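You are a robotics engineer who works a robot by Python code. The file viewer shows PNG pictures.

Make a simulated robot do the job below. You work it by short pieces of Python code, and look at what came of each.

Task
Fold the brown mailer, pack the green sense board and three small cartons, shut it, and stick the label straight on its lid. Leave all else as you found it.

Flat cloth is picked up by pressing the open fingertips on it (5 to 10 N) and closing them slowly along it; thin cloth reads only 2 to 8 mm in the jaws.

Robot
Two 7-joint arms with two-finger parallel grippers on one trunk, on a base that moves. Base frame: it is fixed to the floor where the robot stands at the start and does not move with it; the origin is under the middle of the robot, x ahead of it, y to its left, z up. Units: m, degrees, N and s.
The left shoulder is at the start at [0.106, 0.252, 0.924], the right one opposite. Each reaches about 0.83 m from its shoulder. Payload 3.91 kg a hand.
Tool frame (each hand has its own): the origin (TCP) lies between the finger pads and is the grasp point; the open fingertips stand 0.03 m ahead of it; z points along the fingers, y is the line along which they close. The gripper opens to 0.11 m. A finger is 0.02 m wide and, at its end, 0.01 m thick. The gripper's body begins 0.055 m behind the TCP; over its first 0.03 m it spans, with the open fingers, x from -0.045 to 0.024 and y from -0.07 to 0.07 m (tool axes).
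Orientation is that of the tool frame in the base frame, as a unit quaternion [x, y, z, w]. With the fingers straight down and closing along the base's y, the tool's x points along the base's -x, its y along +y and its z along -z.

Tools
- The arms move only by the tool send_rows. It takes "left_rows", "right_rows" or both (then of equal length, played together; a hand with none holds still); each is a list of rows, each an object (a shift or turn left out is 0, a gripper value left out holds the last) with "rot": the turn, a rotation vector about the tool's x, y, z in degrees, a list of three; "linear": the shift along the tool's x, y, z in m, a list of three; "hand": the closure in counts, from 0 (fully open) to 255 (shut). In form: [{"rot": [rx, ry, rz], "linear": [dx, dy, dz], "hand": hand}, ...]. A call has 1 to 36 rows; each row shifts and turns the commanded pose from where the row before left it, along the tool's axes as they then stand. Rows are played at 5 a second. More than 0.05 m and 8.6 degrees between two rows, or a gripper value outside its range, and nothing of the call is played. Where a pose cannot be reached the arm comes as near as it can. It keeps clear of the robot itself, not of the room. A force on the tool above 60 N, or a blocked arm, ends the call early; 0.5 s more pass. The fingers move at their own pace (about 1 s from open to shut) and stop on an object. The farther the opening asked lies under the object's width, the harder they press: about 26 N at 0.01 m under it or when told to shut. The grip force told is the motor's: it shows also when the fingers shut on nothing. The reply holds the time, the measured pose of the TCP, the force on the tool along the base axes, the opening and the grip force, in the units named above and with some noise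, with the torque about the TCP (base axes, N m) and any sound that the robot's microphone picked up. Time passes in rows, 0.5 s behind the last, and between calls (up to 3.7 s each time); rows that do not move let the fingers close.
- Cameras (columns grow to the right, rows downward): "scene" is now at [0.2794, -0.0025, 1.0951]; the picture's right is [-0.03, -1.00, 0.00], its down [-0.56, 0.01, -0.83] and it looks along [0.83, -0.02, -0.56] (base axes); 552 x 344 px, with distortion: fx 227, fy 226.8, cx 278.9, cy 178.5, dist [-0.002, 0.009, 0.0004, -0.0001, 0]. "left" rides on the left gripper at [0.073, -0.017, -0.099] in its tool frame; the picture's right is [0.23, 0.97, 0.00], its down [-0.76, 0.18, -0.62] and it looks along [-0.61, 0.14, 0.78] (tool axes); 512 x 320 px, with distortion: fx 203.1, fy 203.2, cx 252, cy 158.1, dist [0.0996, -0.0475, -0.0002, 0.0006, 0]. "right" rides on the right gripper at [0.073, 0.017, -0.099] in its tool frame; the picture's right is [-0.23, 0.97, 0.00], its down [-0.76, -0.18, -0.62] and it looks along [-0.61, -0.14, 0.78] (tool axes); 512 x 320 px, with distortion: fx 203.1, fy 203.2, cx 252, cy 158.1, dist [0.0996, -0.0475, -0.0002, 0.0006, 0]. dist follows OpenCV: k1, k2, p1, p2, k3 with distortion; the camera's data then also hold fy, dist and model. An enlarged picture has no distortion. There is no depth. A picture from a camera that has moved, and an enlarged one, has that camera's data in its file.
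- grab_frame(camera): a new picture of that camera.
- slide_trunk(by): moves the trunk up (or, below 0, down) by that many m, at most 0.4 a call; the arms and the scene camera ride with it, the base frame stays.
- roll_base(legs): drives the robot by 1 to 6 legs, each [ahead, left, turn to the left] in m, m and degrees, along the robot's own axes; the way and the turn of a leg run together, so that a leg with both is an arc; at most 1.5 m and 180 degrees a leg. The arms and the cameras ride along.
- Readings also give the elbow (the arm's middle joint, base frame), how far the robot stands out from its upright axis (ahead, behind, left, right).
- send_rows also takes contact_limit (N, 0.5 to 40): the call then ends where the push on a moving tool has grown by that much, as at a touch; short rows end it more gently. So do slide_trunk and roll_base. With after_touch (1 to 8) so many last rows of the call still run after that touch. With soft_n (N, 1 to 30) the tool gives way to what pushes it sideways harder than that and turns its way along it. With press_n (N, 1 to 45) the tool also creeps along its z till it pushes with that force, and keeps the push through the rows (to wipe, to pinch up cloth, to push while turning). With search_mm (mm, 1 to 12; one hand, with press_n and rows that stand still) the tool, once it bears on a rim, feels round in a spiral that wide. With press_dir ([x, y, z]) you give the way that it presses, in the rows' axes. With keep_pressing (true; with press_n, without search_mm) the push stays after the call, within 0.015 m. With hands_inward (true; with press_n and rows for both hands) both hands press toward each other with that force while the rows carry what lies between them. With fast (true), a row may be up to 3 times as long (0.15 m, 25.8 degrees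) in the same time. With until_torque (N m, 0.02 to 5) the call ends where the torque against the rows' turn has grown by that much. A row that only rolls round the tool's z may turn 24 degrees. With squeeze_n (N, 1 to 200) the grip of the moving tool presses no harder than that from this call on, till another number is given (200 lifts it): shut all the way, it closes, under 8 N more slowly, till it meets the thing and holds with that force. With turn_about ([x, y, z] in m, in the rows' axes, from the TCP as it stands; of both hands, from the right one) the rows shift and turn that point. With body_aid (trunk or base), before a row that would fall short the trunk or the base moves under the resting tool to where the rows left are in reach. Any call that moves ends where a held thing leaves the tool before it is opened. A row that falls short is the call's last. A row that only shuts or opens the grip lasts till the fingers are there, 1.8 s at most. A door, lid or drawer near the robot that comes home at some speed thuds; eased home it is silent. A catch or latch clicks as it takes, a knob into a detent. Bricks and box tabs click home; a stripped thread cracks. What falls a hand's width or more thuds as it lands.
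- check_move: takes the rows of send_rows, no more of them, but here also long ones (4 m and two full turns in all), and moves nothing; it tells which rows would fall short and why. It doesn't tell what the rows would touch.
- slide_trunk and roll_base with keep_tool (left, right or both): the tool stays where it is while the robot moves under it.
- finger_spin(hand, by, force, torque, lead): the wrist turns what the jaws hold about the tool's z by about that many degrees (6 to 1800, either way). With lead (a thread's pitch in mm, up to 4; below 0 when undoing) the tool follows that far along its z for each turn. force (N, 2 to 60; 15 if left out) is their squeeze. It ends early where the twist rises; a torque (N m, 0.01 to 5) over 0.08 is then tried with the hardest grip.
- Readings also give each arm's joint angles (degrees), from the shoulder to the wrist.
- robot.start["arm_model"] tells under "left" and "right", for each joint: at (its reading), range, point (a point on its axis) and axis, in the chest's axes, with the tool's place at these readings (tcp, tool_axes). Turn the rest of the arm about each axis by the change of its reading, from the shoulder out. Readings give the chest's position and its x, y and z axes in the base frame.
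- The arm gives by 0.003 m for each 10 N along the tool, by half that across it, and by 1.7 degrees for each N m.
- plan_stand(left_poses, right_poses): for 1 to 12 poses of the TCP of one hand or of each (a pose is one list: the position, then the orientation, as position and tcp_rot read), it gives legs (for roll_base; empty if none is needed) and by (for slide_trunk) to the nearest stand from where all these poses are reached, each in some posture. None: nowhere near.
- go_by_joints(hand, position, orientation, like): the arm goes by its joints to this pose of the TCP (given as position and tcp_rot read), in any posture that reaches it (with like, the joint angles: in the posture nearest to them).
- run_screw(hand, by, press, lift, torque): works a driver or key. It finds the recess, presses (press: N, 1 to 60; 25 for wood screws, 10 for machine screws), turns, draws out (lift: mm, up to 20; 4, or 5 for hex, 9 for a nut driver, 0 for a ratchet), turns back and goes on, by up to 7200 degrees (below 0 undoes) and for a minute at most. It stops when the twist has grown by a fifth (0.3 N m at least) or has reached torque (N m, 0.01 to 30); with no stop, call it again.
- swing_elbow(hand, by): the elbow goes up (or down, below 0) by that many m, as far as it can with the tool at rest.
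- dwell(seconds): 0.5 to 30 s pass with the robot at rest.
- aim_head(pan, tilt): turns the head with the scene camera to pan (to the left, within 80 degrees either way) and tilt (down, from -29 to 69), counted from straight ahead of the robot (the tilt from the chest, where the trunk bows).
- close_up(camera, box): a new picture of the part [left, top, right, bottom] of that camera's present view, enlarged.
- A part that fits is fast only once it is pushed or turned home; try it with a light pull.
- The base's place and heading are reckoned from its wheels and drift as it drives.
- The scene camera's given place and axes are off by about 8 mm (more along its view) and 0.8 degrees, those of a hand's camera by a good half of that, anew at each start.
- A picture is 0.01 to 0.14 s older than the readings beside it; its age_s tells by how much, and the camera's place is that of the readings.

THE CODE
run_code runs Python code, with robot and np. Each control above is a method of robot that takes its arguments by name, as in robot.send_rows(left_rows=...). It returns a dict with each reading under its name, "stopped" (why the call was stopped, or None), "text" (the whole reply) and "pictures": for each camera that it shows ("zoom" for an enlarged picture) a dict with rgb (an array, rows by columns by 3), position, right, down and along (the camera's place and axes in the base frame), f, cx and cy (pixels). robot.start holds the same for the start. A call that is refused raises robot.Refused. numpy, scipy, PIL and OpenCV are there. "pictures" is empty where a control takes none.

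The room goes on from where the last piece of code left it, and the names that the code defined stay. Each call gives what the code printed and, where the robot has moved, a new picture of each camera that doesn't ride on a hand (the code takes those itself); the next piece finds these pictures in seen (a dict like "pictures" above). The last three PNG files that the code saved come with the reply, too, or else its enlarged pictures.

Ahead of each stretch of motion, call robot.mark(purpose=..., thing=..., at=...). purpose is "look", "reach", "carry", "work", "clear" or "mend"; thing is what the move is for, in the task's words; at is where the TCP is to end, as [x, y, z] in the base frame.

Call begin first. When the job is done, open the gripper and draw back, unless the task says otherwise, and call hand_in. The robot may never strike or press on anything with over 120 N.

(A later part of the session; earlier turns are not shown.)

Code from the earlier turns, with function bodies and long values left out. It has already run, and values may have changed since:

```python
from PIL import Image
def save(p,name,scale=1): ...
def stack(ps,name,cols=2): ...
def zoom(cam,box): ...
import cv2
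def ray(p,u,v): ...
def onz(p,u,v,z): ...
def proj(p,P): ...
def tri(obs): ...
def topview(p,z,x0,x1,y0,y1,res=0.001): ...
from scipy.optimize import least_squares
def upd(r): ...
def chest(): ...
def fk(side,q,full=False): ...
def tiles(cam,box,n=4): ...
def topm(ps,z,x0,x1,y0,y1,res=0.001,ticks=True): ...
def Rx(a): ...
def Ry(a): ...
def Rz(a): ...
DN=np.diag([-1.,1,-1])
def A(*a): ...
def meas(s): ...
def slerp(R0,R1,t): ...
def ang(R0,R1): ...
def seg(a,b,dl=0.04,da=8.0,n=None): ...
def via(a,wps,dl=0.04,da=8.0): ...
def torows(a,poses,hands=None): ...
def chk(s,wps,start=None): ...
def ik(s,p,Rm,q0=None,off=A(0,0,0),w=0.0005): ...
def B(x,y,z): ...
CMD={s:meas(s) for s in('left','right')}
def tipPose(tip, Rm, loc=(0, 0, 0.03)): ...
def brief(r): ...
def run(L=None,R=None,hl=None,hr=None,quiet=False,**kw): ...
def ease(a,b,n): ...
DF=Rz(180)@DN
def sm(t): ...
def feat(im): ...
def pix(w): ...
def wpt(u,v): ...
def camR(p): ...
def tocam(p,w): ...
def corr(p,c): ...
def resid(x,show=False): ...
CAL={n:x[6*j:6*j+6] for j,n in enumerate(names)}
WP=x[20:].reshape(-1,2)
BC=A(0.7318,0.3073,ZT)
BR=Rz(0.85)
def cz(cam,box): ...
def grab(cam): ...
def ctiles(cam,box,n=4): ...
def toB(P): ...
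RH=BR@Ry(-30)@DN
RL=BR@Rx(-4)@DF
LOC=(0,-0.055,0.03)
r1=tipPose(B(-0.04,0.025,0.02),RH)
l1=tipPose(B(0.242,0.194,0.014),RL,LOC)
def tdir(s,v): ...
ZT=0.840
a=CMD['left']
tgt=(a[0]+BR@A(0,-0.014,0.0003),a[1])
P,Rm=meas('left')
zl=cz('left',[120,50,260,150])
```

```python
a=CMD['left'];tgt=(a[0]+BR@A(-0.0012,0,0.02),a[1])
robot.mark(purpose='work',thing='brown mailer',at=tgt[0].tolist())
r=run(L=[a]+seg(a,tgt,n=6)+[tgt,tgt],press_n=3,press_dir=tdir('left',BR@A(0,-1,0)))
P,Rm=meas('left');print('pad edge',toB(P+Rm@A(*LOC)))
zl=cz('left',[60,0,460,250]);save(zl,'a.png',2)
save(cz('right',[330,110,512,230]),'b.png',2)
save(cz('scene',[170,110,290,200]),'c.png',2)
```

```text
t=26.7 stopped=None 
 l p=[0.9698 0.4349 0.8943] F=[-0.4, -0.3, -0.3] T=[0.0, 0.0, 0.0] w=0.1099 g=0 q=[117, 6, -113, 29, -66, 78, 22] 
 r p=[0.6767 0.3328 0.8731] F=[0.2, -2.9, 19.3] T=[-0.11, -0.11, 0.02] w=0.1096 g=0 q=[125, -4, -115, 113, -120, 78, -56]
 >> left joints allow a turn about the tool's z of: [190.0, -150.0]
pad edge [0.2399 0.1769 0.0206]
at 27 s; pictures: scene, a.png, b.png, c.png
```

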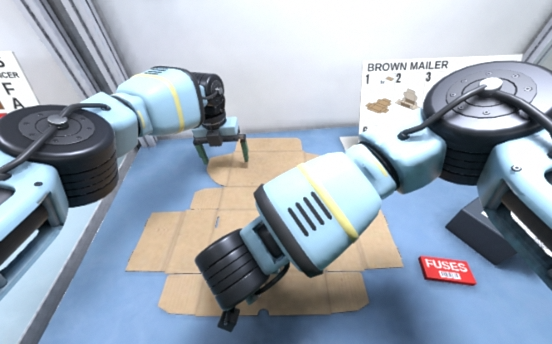

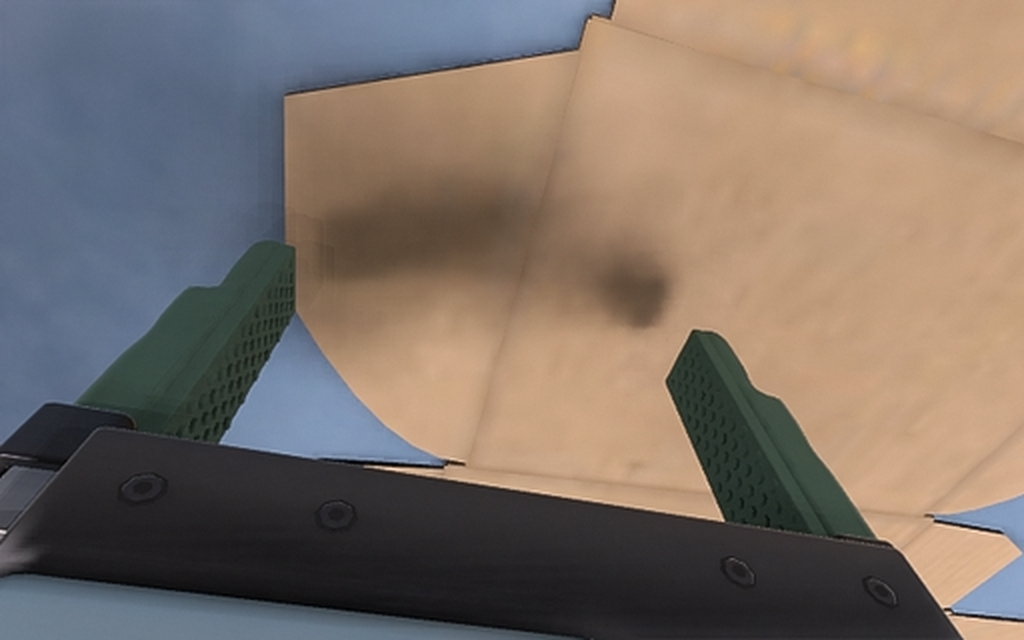

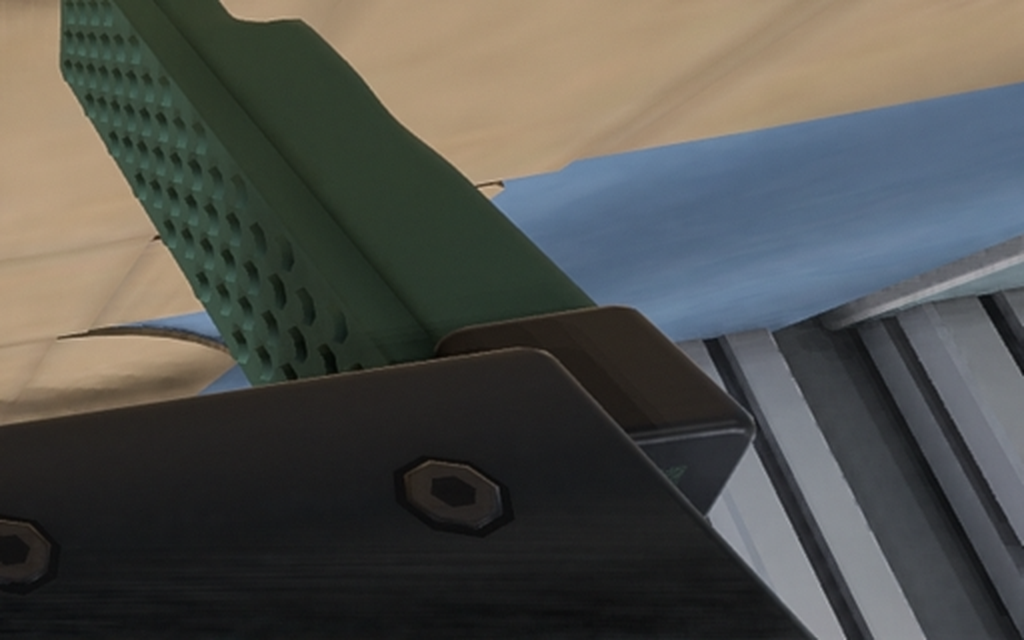

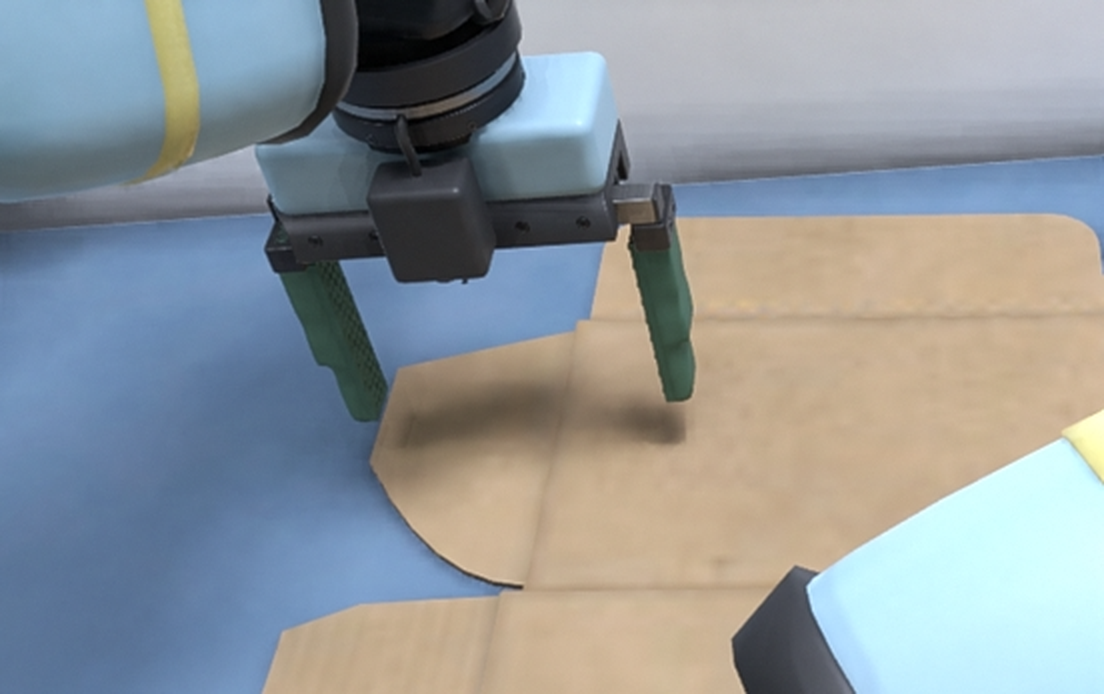

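```python
sc=cz('scene',[170,110,290,200])
for a,b in(((285,96),(397,367)),((296,314),(371,463)),((588,16),(577,321))):
    Xp,e=tri([(zl,a[0]/2,a[1]/2),(sc,b[0]/2,b[1]/2)]);print(toB(Xp),e,toB(onz(zl,a[0]/2,a[1]/2,0.843)))
stack([cz('scene',[190,140,240,192]),cz('scene',[115,205,195,280]),cz('scene',[335,205,415,275]),cz('scene',[150,270,240,325])],'a.png')
```

```text
[0.2809 0.1841 0.0037] [0.00025054979410860453, 0.00025054979410847763] [0.2808 0.184  0.003 ]
[0.2211 0.1811 0.0063] [0.0006384807882957768, 0.0006384807882959783] [0.2193 0.1811 0.003 ]
[0.3127 0.1152 0.001 ] [4.796700082804393e-05, 4.7967000827927404e-05] [0.3127 0.1156 0.003 ]
at 27 s; pictures: a.png
```

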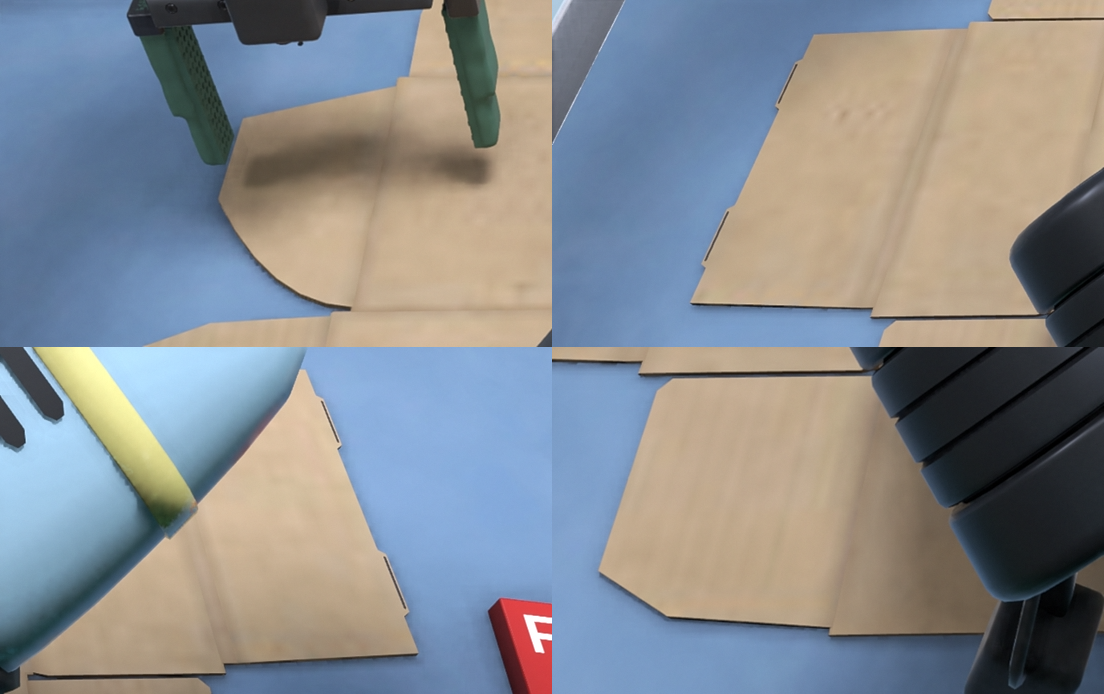

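```python
robot.mark(purpose='mend',thing='brown mailer',at=tipPose(B(0.245,0.184,0.0),RL,LOC)[0].tolist())
r=run(R=[CMD['right']]*3,press_n=34,press_dir=tdir('right',(0,0,-1)),keep_pressing=True,quiet=True)
RL=BR@Rx(-3)@DF
r=run(L=via(CMD['left'],[tipPose(B(0.247,0.187,0.009),RL,LOC),tipPose(B(0.247,0.187,0.0025),RL,LOC)],dl=0.01),quiet=True)
r=run(L=seg(CMD['left'],tipPose(B(0.247,0.187,-0.003),RL,LOC),dl=0.001),contact_limit=3)
def pad(s='left',loc=None):
    P,Rm=meas(s);return toB(P+Rm@A(*(LOC if loc is None else loc)))
print(pad())
a=CMD['left']
r=run(L=seg(a,(a[0]+BR@A(0,-0.0025,0),a[1]),n=2),quiet=True)
r=run(L=[CMD['left']]*5,press_n=6,press_dir=tdir('left',BR@A(0,-1,0)));print(pad())
a=CMD['left'];tgt=(a[0]+BR@A(0,0,0.004),a[1])
r=run(L=seg(a,tgt,n=2)+[tgt]*2,press_n=6,press_dir=tdir('left',BR@A(0,-1,0)),keep_pressing=False);print(pad())
zl=cz('left',[130,60,230,140]);save(zl,'a.png',2)
save(cz('scene',[185,140,245,195]),'c.png',2)
```

```text
t=30.5 stopped=stopped in row 4 (left hand): the force on the tool changed by as much as was asked; the commanded pose now lies on the row's line, as far along as the tool got 
 l p=[0.977  0.4456 0.8742] F=[0.5, -0.5, -0.3] T=[-0.01, 0.01, -0.02] w=0.1099 g=0 q=[111, 0, -107, 12, -72, 80, 13] 
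 r p=[0.6764 0.3328 0.873 ] F=[-0.5, -5.5, 35.0] T=[-0.15, -0.23, 0.08] w=0.1096 g=0 q=[124, -4, -115, 113, -121, 78, -56]
 >> left joints allow a turn about the tool's z of: [190.0, -160.0] | stopped in row 4 (left hand): the force on the tool changed by as much as was asked; the commanded pose now lies on the row's line, as far along as the tool got
[0.2472 0.188  0.0014]
t=32.7 stopped=None 
 l p=[0.9763 0.441  0.8723] F=[-0.4, 3.4, -1.2] T=[0.14, -0.05, -0.05] w=0.1099 g=0 q=[112, -1, -112, 12, -67, 80, 14] 
 r p=[0.6764 0.3328 0.873 ] F=[-2.1, -5.5, 34.4] T=[-0.22, -0.21, 0.02] w=0.1096 g=0 q=[125, -4, -115, 113, -121, 78, -56]
 >> left joints allow a turn about the tool's z of: [190.0, -160.0]
[ 0.2465  0.1837 -0.0001]
t=33.8 stopped=None 
 l p=[0.9755 0.4402 0.8772] F=[-0.4, 5.0, -0.3] T=[0.15, -0.03, -0.07] w=0.1099 g=0 q=[112, -1, -112, 13, -67, 80, 14] 
 r p=[0.6764 0.3328 0.873 ] F=[-1.3, -6.2, 34.7] T=[-0.15, -0.2, 0.04] w=0.1096 g=0 q=[125, -4, -115, 113, -121, 79, -56]
 >> left joints allow a turn about the tool's z of: [190.0, -160.0]
[0.2456 0.183  0.0049]
at 34 s; pictures: scene, a.png, c.png
```

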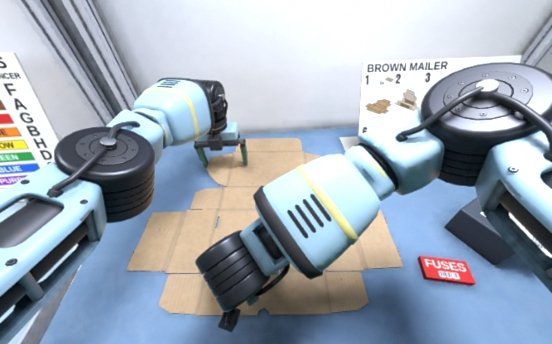

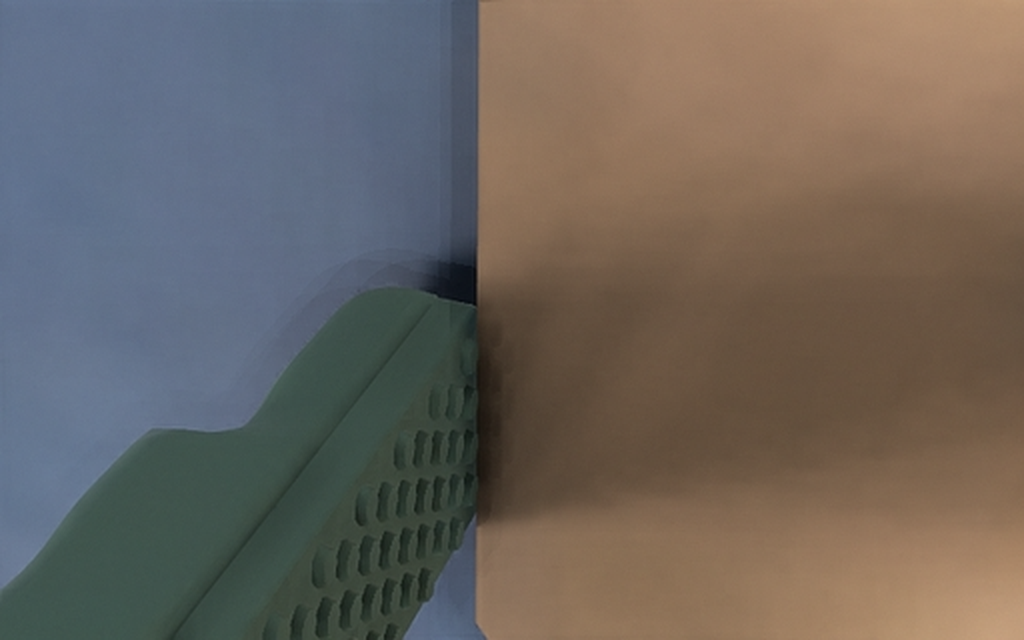

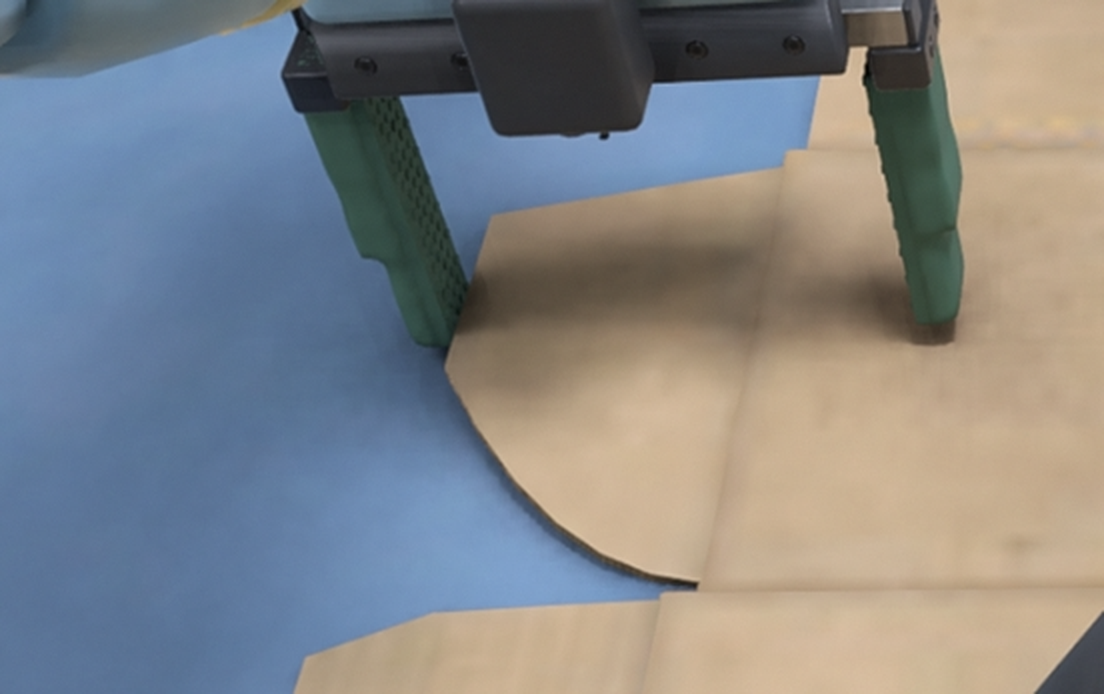

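```python
a=CMD['left'];tgt=(a[0]+BR@A(-0.001,0,0.015),a[1])
robot.mark(purpose='work',thing='brown mailer',at=tgt[0].tolist())
r=run(L=seg(a,tgt,n=5),press_n=5,press_dir=tdir('left',BR@A(0,-1,0)));print(pad())
zl=cz('left',[60,0,460,250]);save(zl,'a.png',2)
sc=cz('scene',[170,110,290,200]);save(sc,'c.png',2)
```

```text
t=35.3 stopped=None 
 l p=[0.9757 0.4401 0.8924] F=[0.1, 3.5, -1.2] T=[0.04, -0.01, 0.0] w=0.1099 g=0 q=[115, 3, -112, 22, -68, 79, 18] 
 r p=[0.6764 0.3328 0.873 ] F=[-1.0, -6.5, 35.7] T=[-0.14, -0.18, 0.04] w=0.1096 g=0 q=[125, -4, -115, 113, -121, 79, -56]
 >> left joints allow a turn about the tool's z of: [190.0, -150.0]
[0.2458 0.1827 0.0198]
at 35 s; pictures: scene, a.png, c.png
```

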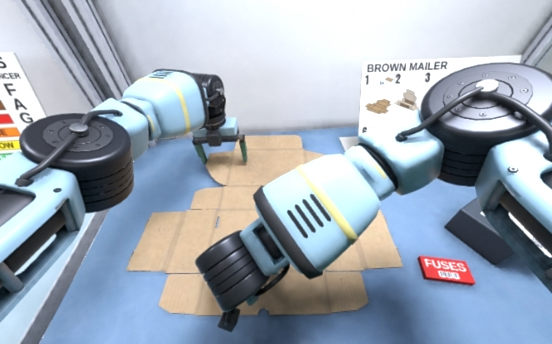

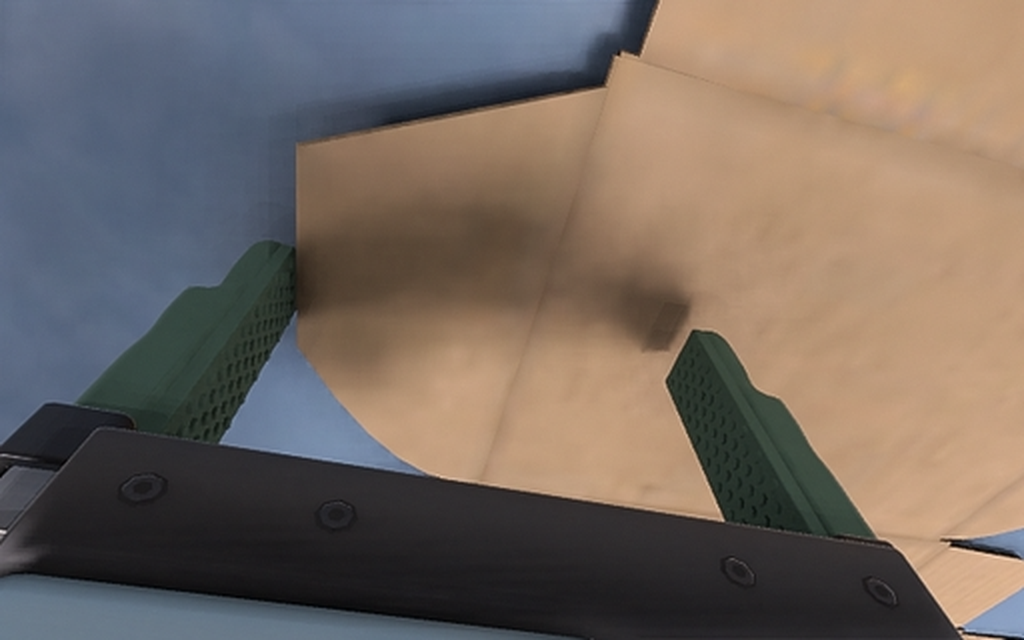

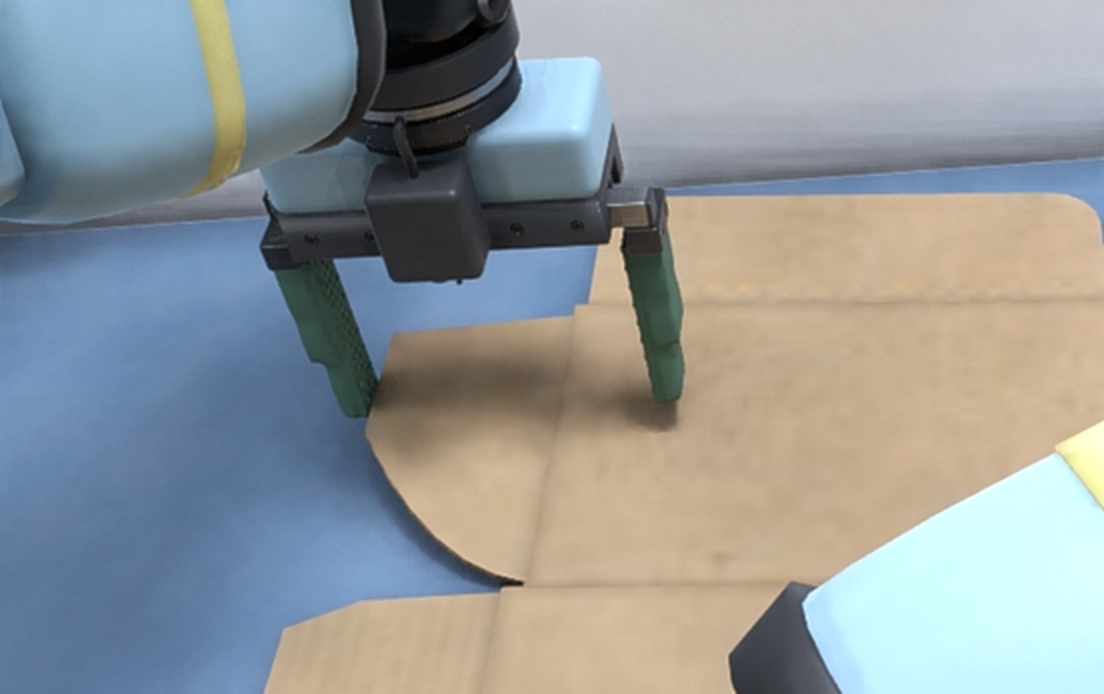

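```python
for a,b in(((297,144),(392,335)),((298,346),(366,434)),((622,54),(575,306)),((606,88),(573,317))):
    Xp,e=tri([(zl,a[0]/2,a[1]/2),(sc,b[0]/2,b[1]/2)]);print(toB(Xp),e)
# model of the blank in its own frame
Wb=(WP-WP[20:28].mean(0))@Rz(0.85)[:2,:2]
print(np.c_[np.arange(len(Wb)),Wb])
```

```text
[0.2805 0.1825 0.0223] [0.00038303710745586574, 0.00038303710745581055]
[0.2242 0.1819 0.02  ] [1.9712073024081303e-05, 1.9712073023893227e-05]
[0.3122 0.1141 0.0115] [0.0008987845632327425, 0.0008987845632326499]
[0.3052 0.1146 0.0109] [0.0003377624045568191, 0.000337762404556726]
[[ 0.      0.2807  0.184 ]
 [ 1.      0.2261  0.1841]
 [ 2.      0.3107  0.1147]
 [ 3.      0.2793 -0.1838]
 [ 4.      0.226  -0.1838]
 [ 5.      0.3116 -0.1146]
 [ 6.      0.1404  0.1965]
 [ 7.      0.1523  0.1716]
 [ 8.      0.152  -0.1726]
 [ 9.      0.1402 -0.1975]
 [10.      0.0844  0.1958]
 [11.      0.0846 -0.196 ]
 [12.      0.0731  0.2883]
 [13.     -0.0801  0.2873]
 [14.      0.0725 -0.2881]
 [15.     -0.0736 -0.2879]
 [16.      0.0786  0.2048]
 [17.     -0.0788  0.2053]
 [18.      0.0782 -0.2047]
 [19.     -0.0789 -0.2055]
 [20.      0.0578  0.1192]
 [21.      0.026   0.1191]
 [22.     -0.0258  0.1195]
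 [23.     -0.058   0.1195]
 [24.      0.0579 -0.1194]
 [25.      0.0258 -0.1194]
 [26.     -0.026  -0.1193]
 [27.     -0.0579 -0.119 ]
 [28.      0.1602  0.118 ]
 [29.      0.1591 -0.1187]]
at 35 s; pictures: none, as the robot has not moved
```

```python
c0=pad()
def scoopR(roll,spin=0): return BR@Ry(-spin)@Rx(-roll)@Ry(-0.2*(roll-3)*(1-spin/50))@DF
Lp=[]
for k in range(1,13):
    t=k/12;roll=3+47*t
    Lp.append(tipPose(B(*(c0+A(-0.003*t,-0.0015*t,0.016*t))),scoopR(roll),LOC))
# keep the present offset between aim and place
print(chk('left',Lp)['text'])
robot.mark(purpose='work',thing='brown mailer',at=Lp[-1][0].tolist())
r=run(L=Lp,press_n=4,press_dir=tdir('left',BR@A(0,-1,0)));print(pad())
zl=cz('left',[60,0,460,250]);save(zl,'a.png',2)
sc=cz('scene',[150,110,270,200]);save(sc,'c.png',2)
```

```text
every row is in reach
t=38.2 stopped=None 
 l p=[0.9677 0.4725 0.9392] F=[-0.3, 2.9, -1.6] T=[0.12, -0.02, -0.01] w=0.1099 g=0 q=[107, 33, -87, 50, -46, 62, 8] 
 r p=[0.6764 0.3328 0.873 ] F=[-1.8, -5.8, 35.0] T=[-0.22, -0.17, 0.01] w=0.1096 g=0 q=[125, -4, -115, 113, -121, 79, -56]
 >> left joints allow a turn about the tool's z of: [180.0, -190.0]
[0.2431 0.174  0.038 ]
at 38 s; pictures: scene, a.png, c.png
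```

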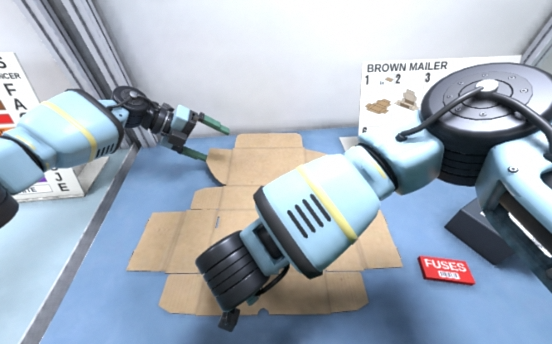

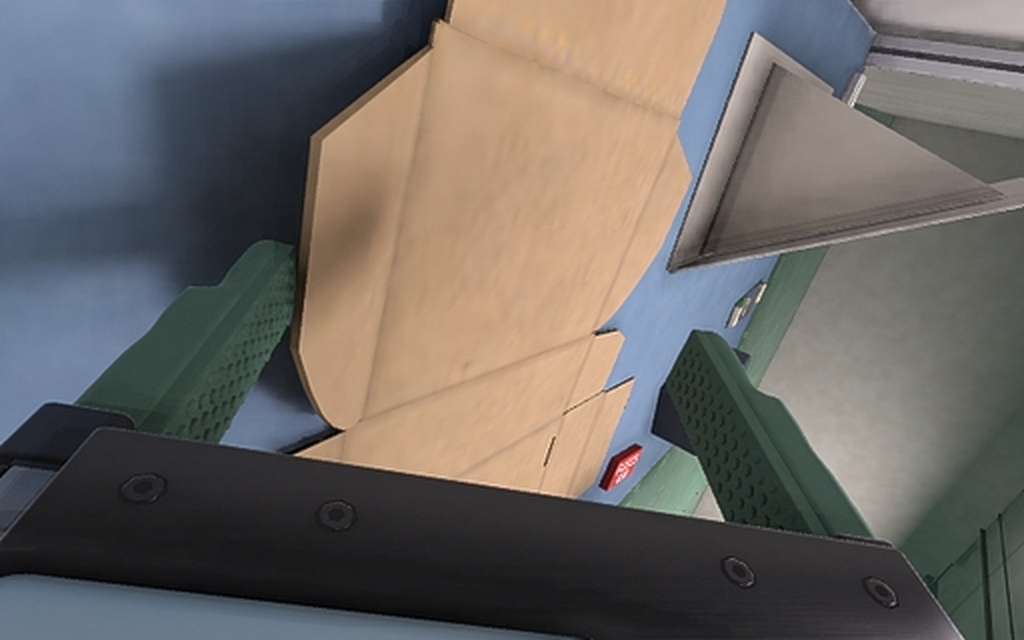

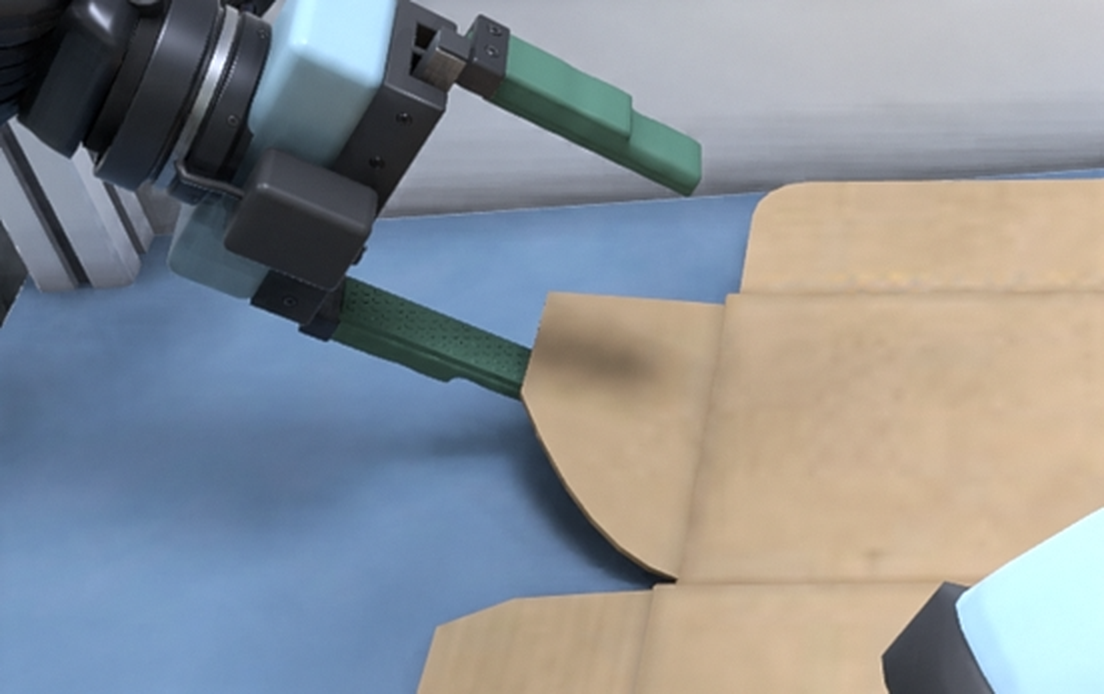

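```python
for a,b in(((322,138),(549,293)),((305,352),(523,391)),((441,21),(726,294)),((434,47),(723,305)),((355,425),(676,578))):
    Xp,e=tri([(zl,a[0]/2,a[1]/2),(sc,b[0]/2,b[1]/2)]);print(toB(Xp),e)
r=upd(robot.dwell(seconds=1.0));brief(r)
save(cz('left',[150,80,210,140]),'a.png',2)
```

```text
[0.2782 0.1751 0.0463] [0.0009013034628943363, 0.0009013034628943915]
[0.2226 0.174  0.0438] [0.0008596463013135934, 0.0008596463013135701]
[0.3115 0.114  0.0194] [0.0012848261739795848, 0.001284826173979521]
[0.3046 0.1145 0.0188] [0.001057669810868863, 0.001057669810868583]
[0.1585 0.1154 0.0079] [0.0012830089431926856, 0.0012830089431928406]
t=39.2 stopped=None 
 l p=[0.9677 0.4721 0.9391] F=[1.0, 2.7, -1.0] T=[0.12, -0.01, -0.02] w=0.1099 g=0 q=[107, 33, -87, 50, -46, 62, 8] 
 r p=[0.6764 0.3329 0.873 ] F=[-2.4, -6.0, 34.4] T=[-0.14, -0.25, -0.01] w=0.1096 g=0 q=[125, -4, -115, 113, -121, 79, -56]
at 39 s; pictures: scene, a.png
```

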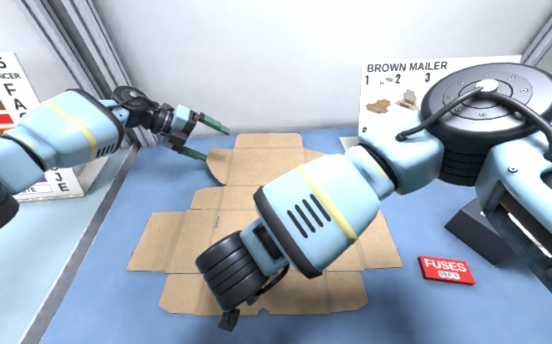

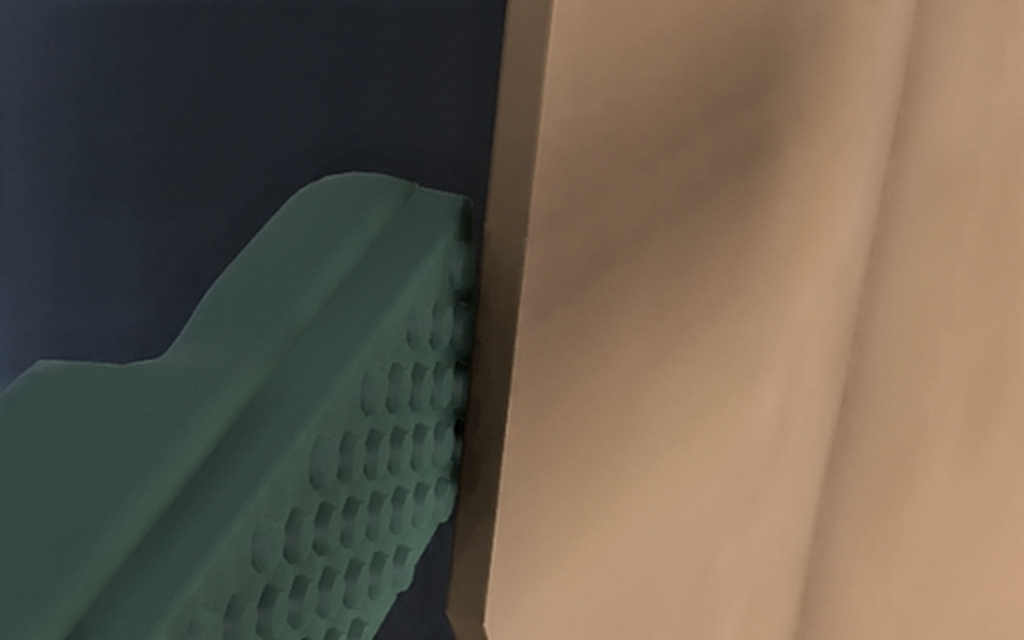

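```python
XB=0.0795;HB=0.0805;YD=0.114;ZH=0.0015
def lidF(t1,t2):
    o=A(XB,0,ZH)+Ry(-t1)@A(HB,0,0);return o,Ry(-(t1+t2))
def flapR(t1,t2,al,psi=10): return BR@Ry(-(t1+t2))@Rx(-(90-al))@Ry(-psi)@DF
def flapP(t1,t2,al,s,l,n=0):
    o,Rm=lidF(t1,t2);return B(*(o+Rm@(A(s,YD,0)+Rx(al)@A(0,l,n))))
c0=pad();print(c0)
Rm=flapR(2,0,29)
Lp=via(CMD['left'],[tipPose(B(c0[0],c0[1]-0.005,c0[2]-0.001),slerp(CMD['left'][1],Rm,0.7),LOC),tipPose(B(0.243,0.139,0.0185),Rm,LOC)],dl=0.008,da=4)
robot.mark(purpose='work',thing='brown mailer',at=Lp[-1][0].tolist())
r=run(L=Lp);print(pad())
zl=cz('left',[60,0,460,250]);save(zl,'a.png',2)
sc=cz('scene',[150,110,270,200]);save(sc,'c.png',2)
```

```text
[0.243  0.1736 0.0379]
t=40.7 stopped=None 
 l p=[0.9646 0.448  0.9208] F=[0.2, 0.7, -1.6] T=[0.01, -0.01, 0.0] w=0.1099 g=0 q=[100, 32, -80, 50, -39, 59, 0] 
 r p=[0.6764 0.3329 0.873 ] F=[-1.4, -5.6, 35.6] T=[-0.19, -0.19, -0.04] w=0.1096 g=0 q=[125, -4, -115, 113, -121, 79, -56]
 >> left joints allow a turn about the tool's z of: [180.0, -200.0]
[0.2421 0.1383 0.0186]
at 41 s; pictures: scene, a.png, c.png
```

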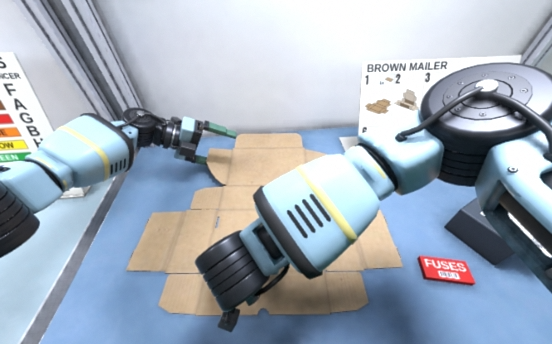

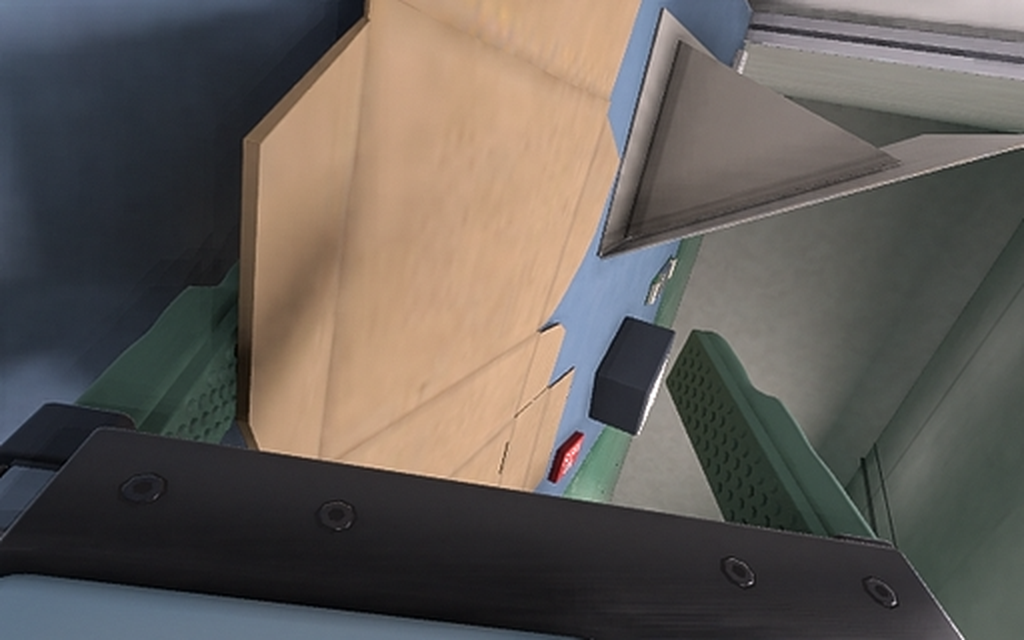

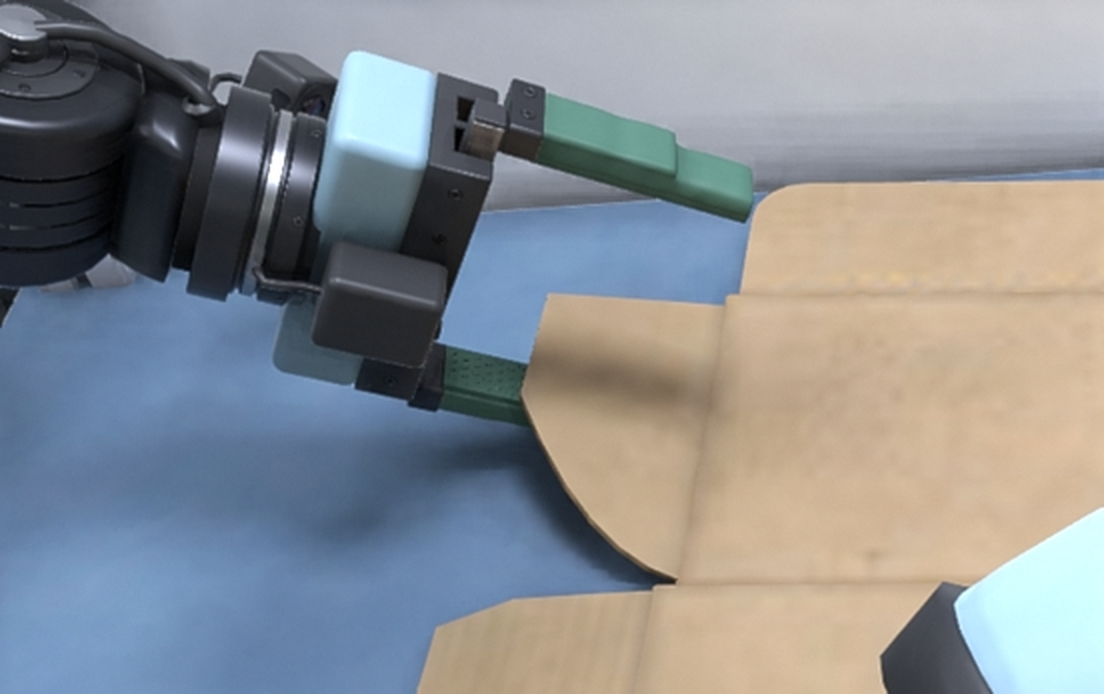

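```python
def cnt(w): return float(np.clip(255*(1-w/0.11),0,255))
Lp=[];H=[]
n=14
for k in range(1,n+1):
    t=k/n;t1=3+42*t;w=0.11-(0.11-0.012)*t
    Lp.append(tipPose(flapP(t1,0,28,0.083,0.028,-0.0015),flapR(t1,0,28),(0,-w/2,0.03)));H.append(cnt(w))
print(chk('left',Lp)['text'])
robot.mark(purpose='work',thing='brown mailer',at=Lp[-1][0].tolist())
r=run(L=Lp,hl=H)
zl=cz('left',[60,0,460,250]);save(zl,'a.png',2)
sc=cz('scene',[130,70,350,220]);save(sc,'c.png',2)
save(grab('right'),'b.png',2)
```

```text
every row is in reach
t=44.0 stopped=None 
 l p=[0.8984 0.4719 0.9756] F=[1.6, 0.2, -1.2] T=[0.02, -0.05, 0.0] w=0.0123 g=2 q=[82, 53, -63, 90, -42, 31, -32] 
 r p=[0.6765 0.3329 0.873 ] F=[-1.3, -5.0, 35.1] T=[-0.15, -0.21, -0.02] w=0.1096 g=0 q=[125, -4, -115, 113, -121, 79, -56]
 >> left joints allow a turn about the tool's z of: [150.0, -270.0]
at 44 s; pictures: scene, a.png, c.png, b.png
```

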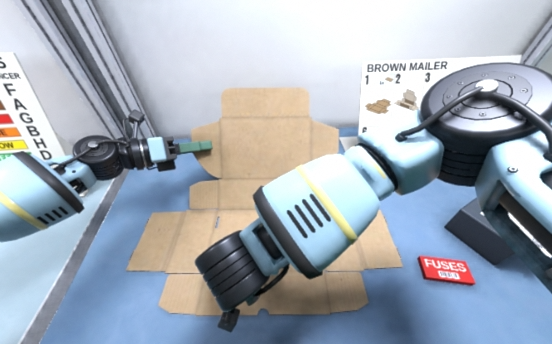

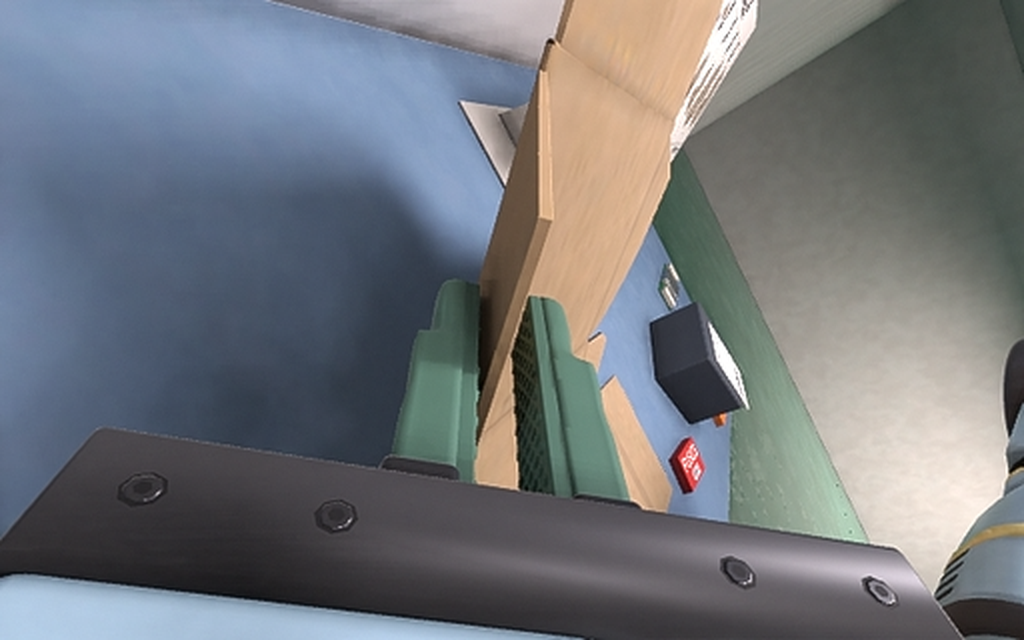

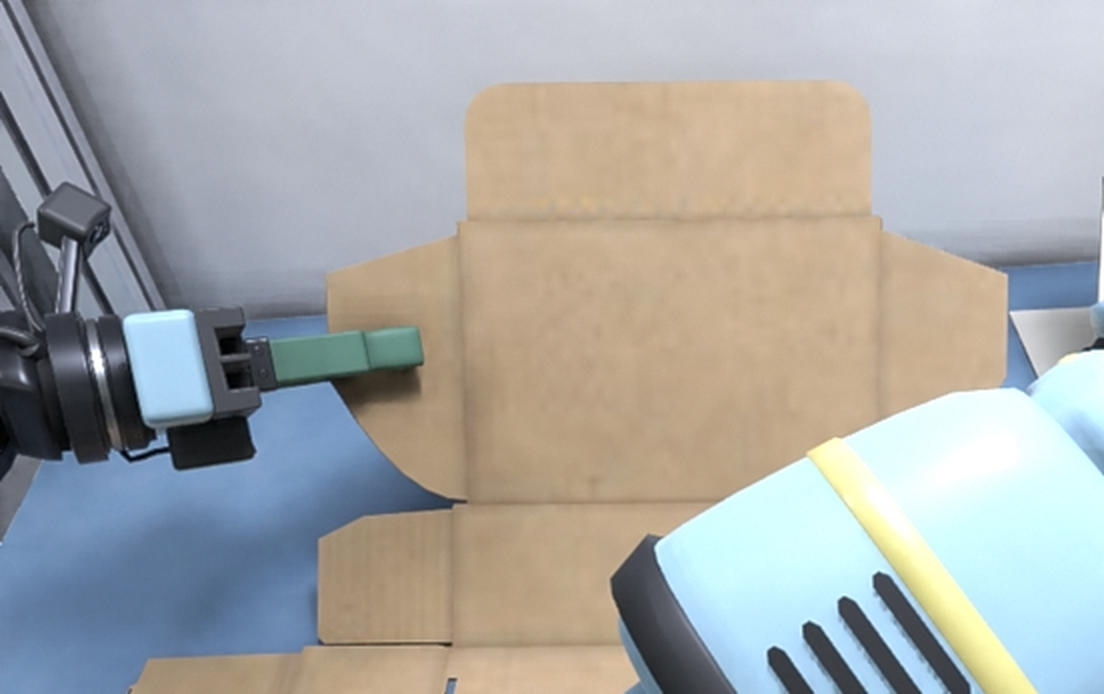

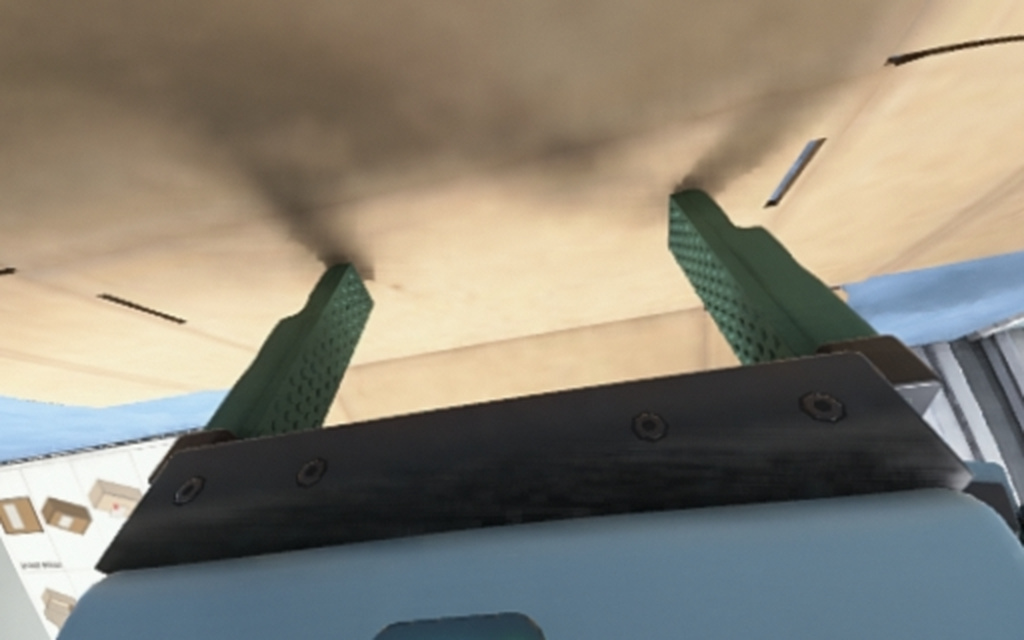

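```python
# panel: parent, hinge axis ('x': line X=c, 'y': line Y=c), c, sign (outward), outline in flat coordinates
def rect(x0,x1,y0,y1): return [(x0,y0),(x1,y0),(x1,y1),(x0,y1)]
PAN={'base':(None,None,0,0,rect(-XB,XB,-.125,.125)),
 'back':('base','x',XB,1,rect(XB,.160,-.1225,.1225)),
 'front':('base','x',-XB,-1,rect(-XB,-.1595,-.1225,.1225)),
 'lid':('back','x',.160,1,rect(.160,.3115,-.1147,.1147)),
 'tuck':('lid','x',.3115,1,[(.3115,-.1105),(.366,-.1105),(.381,-.104),(.388,-.089),(.388,.089),(.381,.104),(.366,.1105),(.3115,.1105)])}
for nm,g in(('L',1),('R',-1)):
    PAN['dust'+nm]=('lid','y',g*YD,g,[(x,g*y) for x,y in[(.162,.114),(.168,.135),(.19,.161),(.226,.184),(.280,.184),(.305,.1147)]])
    ear=[(.0815,.1225),(.0815,.193),(.0845,.1965),(.1403,.197),(.152,.172),(.1555,.1225)]
    PAN['eb'+nm]=('back','y',g*.1225,g,[(x,g*y) for x,y in ear])
    PAN['ef'+nm]=('front','y',g*.1225,g,[(-x,g*y) for x,y in ear])
    PAN['out'+nm]=('base','y',g*.125,g,rect(-.0787,.0787,g*.125,g*.205))
    PAN['top'+nm]=('out'+nm,'y',g*.205,g,rect(-.075,.075,g*.205,g*.2125))
    PAN['in'+nm]=('top'+nm,'y',g*.2125,g,[(-.075,g*.2125),(.075,g*.2125),(.0733,g*.288),(-.0733,g*.288)])
ANG={k:0. for k in PAN}
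def ptf(name,an):
    par,ax,c,sg,_=PAN[name]
    if par is None: return np.eye(3),np.zeros(3)
    Rp_,tp=ptf(par,an)
    Rh=Ry(-sg*an[name]) if ax=='x' else Rx(sg*an[name]);h=A(c,0,ZH) if ax=='x' else A(0,c,ZH)
    return Rp_@Rh,tp+Rp_@(h-Rh@h)
def mp(name,x,y,z=0.003,an=None,pose=None):
    Rm,t=ptf(name,an or ANG);v=Rm@A(x,y,z)+t
    if pose is None: return B(*v)
    return A(pose[0],pose[1],ZT)+Rz(pose[2])@v
def overlay(p,name,sc=2,only=None):
    im=np.ascontiguousarray(np.array(Image.fromarray(p['rgb'].astype('uint8')).resize((p['rgb'].shape[1]*sc,p['rgb'].shape[0]*sc),Image.LANCZOS)))
    for k,v in PAN.items():
        if only and k not in only: continue
        o=v[4]
        for i in range(len(o)):
            a=mp(k,*o[i]);b=mp(k,*o[(i+1)%len(o)]);P=a+np.linspace(0,1,12)[:,None]*(b-a)
            c=(P-p['position'])@camR(p);ok=(c[:,2]>0.02)&(np.hypot(c[:,0],c[:,1])<1.45*c[:,2])
            uv=((proj(p,P)+.5)*sc-.5)
            for j in range(11):
                if ok[j] and ok[j+1]: cv2.line(im,tuple(int(round(t*8)) for t in uv[j]),tuple(int(round(t*8)) for t in uv[j+1]),(255,0,0),1,cv2.LINE_AA,3)
    Image.fromarray(im).save(name)
def fit(obs,free,pose=False,apply=True,sc=2):
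    global BC,BR
    yaw=np.degrees(np.arctan2(BR[1,0],BR[0,0]))
    def un(x):
        an=dict(ANG);an.update(zip(free,x[:len(free)]))
        return an,((BC[0]+x[-3]/1000,BC[1]+x[-2]/1000,yaw+x[-1]) if pose else None)
    def f(x):
        an,ps=un(x);out=[]
        for p,uv,k,*xy in obs:
            P=mp(k,*xy,an=an,pose=ps);o,d=ray(p,(uv[0]+.5)/sc-.5,(uv[1]+.5)/sc-.5);out+=list(np.cross(d,P-o)*1000)
        return np.array(out)
    o=least_squares(f,np.r_[[ANG[k] for k in free],[0,0,0] if pose else []])
    an,ps=un(o.x);print({k:round(an[k],1) for k in free},None if ps is None else np.round(ps,4),'res mm',np.linalg.norm(o.fun.reshape(-1,3),axis=1).round(1))
    if apply:
        ANG.update(an)
        if pose: BC=A(ps[0],ps[1],ZT);BR=Rz(ps[2])
ANG.update(back=45,dustL=28)
fit([(sc,(453,505),'back',.160,.1225),(sc,(458,221),'lid',.3115,.1147),(sc,(881,215),'lid',.3115,-.1147),(sc,(327,273),'dustL',.280,.184),(sc,(1008,273),'dustR',.280,-.184),(sc,(319,540),'ebL',.1403,.197),(sc,(505,83),'tuck',.388,.089),(sc,(830,80),'tuck',.388,-.089),
 (zl,(553,41),'lid',.3115,.1147),(zl,(552,219),'dustL',.280,.184)],['back','lid','tuck','dustL','dustR','ebL'])
overlay(grab('scene'),'a.png')
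```

```text
{'back': np.float64(44.3), 'lid': np.float64(3.2), 'tuck': np.float64(-5.9), 'dustL': np.float64(28.3), 'dustR': np.float64(2.7), 'ebL': np.float64(-2.9)} None res mm [2.6 0.7 1.4 0.8 0.3 1.2 0.3 0.2 1.9 0.6]
at 44 s; pictures: a.png
```

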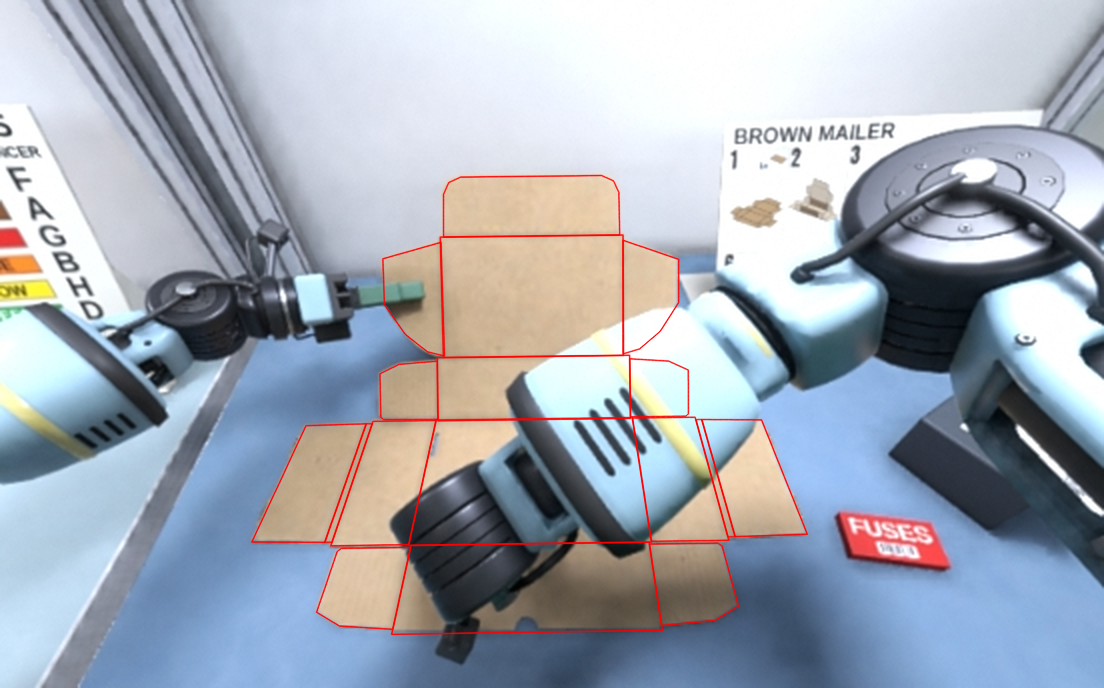

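```python
def gripL(t1,t2,al=28): return (flapP(t1,t2,al,0.083,0.028)-flapR(t1,t2,al)[:,2]*0.03,flapR(t1,t2,al))
r=run(L=[gripL(46,1),gripL(47,0),gripL(47,0)],hl=255,quiet=True)
Lp=[gripL(47+43*t,-15*t*t) for t in np.arange(1,11)/10]
print(chk('left',Lp)['text'])
robot.mark(purpose='work',thing='brown mailer',at=Lp[-1][0].tolist())
r=run(L=Lp+[Lp[-1]]*2)
ANG.update(back=90,lid=-15,tuck=0,dustR=0,ebL=0)
zl=cz('left',[60,0,460,250]);overlay(zl,'a.png')
overlay(grab('scene'),'c.png')
```

```text
every row is in reach
t=47.3 stopped=None 
 l p=[0.804  0.4729 1.0052] F=[4.5, -1.0, 1.1] T=[0.06, -0.55, 0.06] w=0.0025 g=26 q=[52, 58, -35, 112, -34, 23, -71] 
 r p=[0.6765 0.3329 0.873 ] F=[-1.5, -4.9, 35.3] T=[-0.22, -0.23, -0.02] w=0.1096 g=0 q=[125, -4, -115, 113, -121, 79, -56]
 >> left joints allow a turn about the tool's z of: [130.0, -320.0]
at 47 s; pictures: scene, a.png, c.png
```

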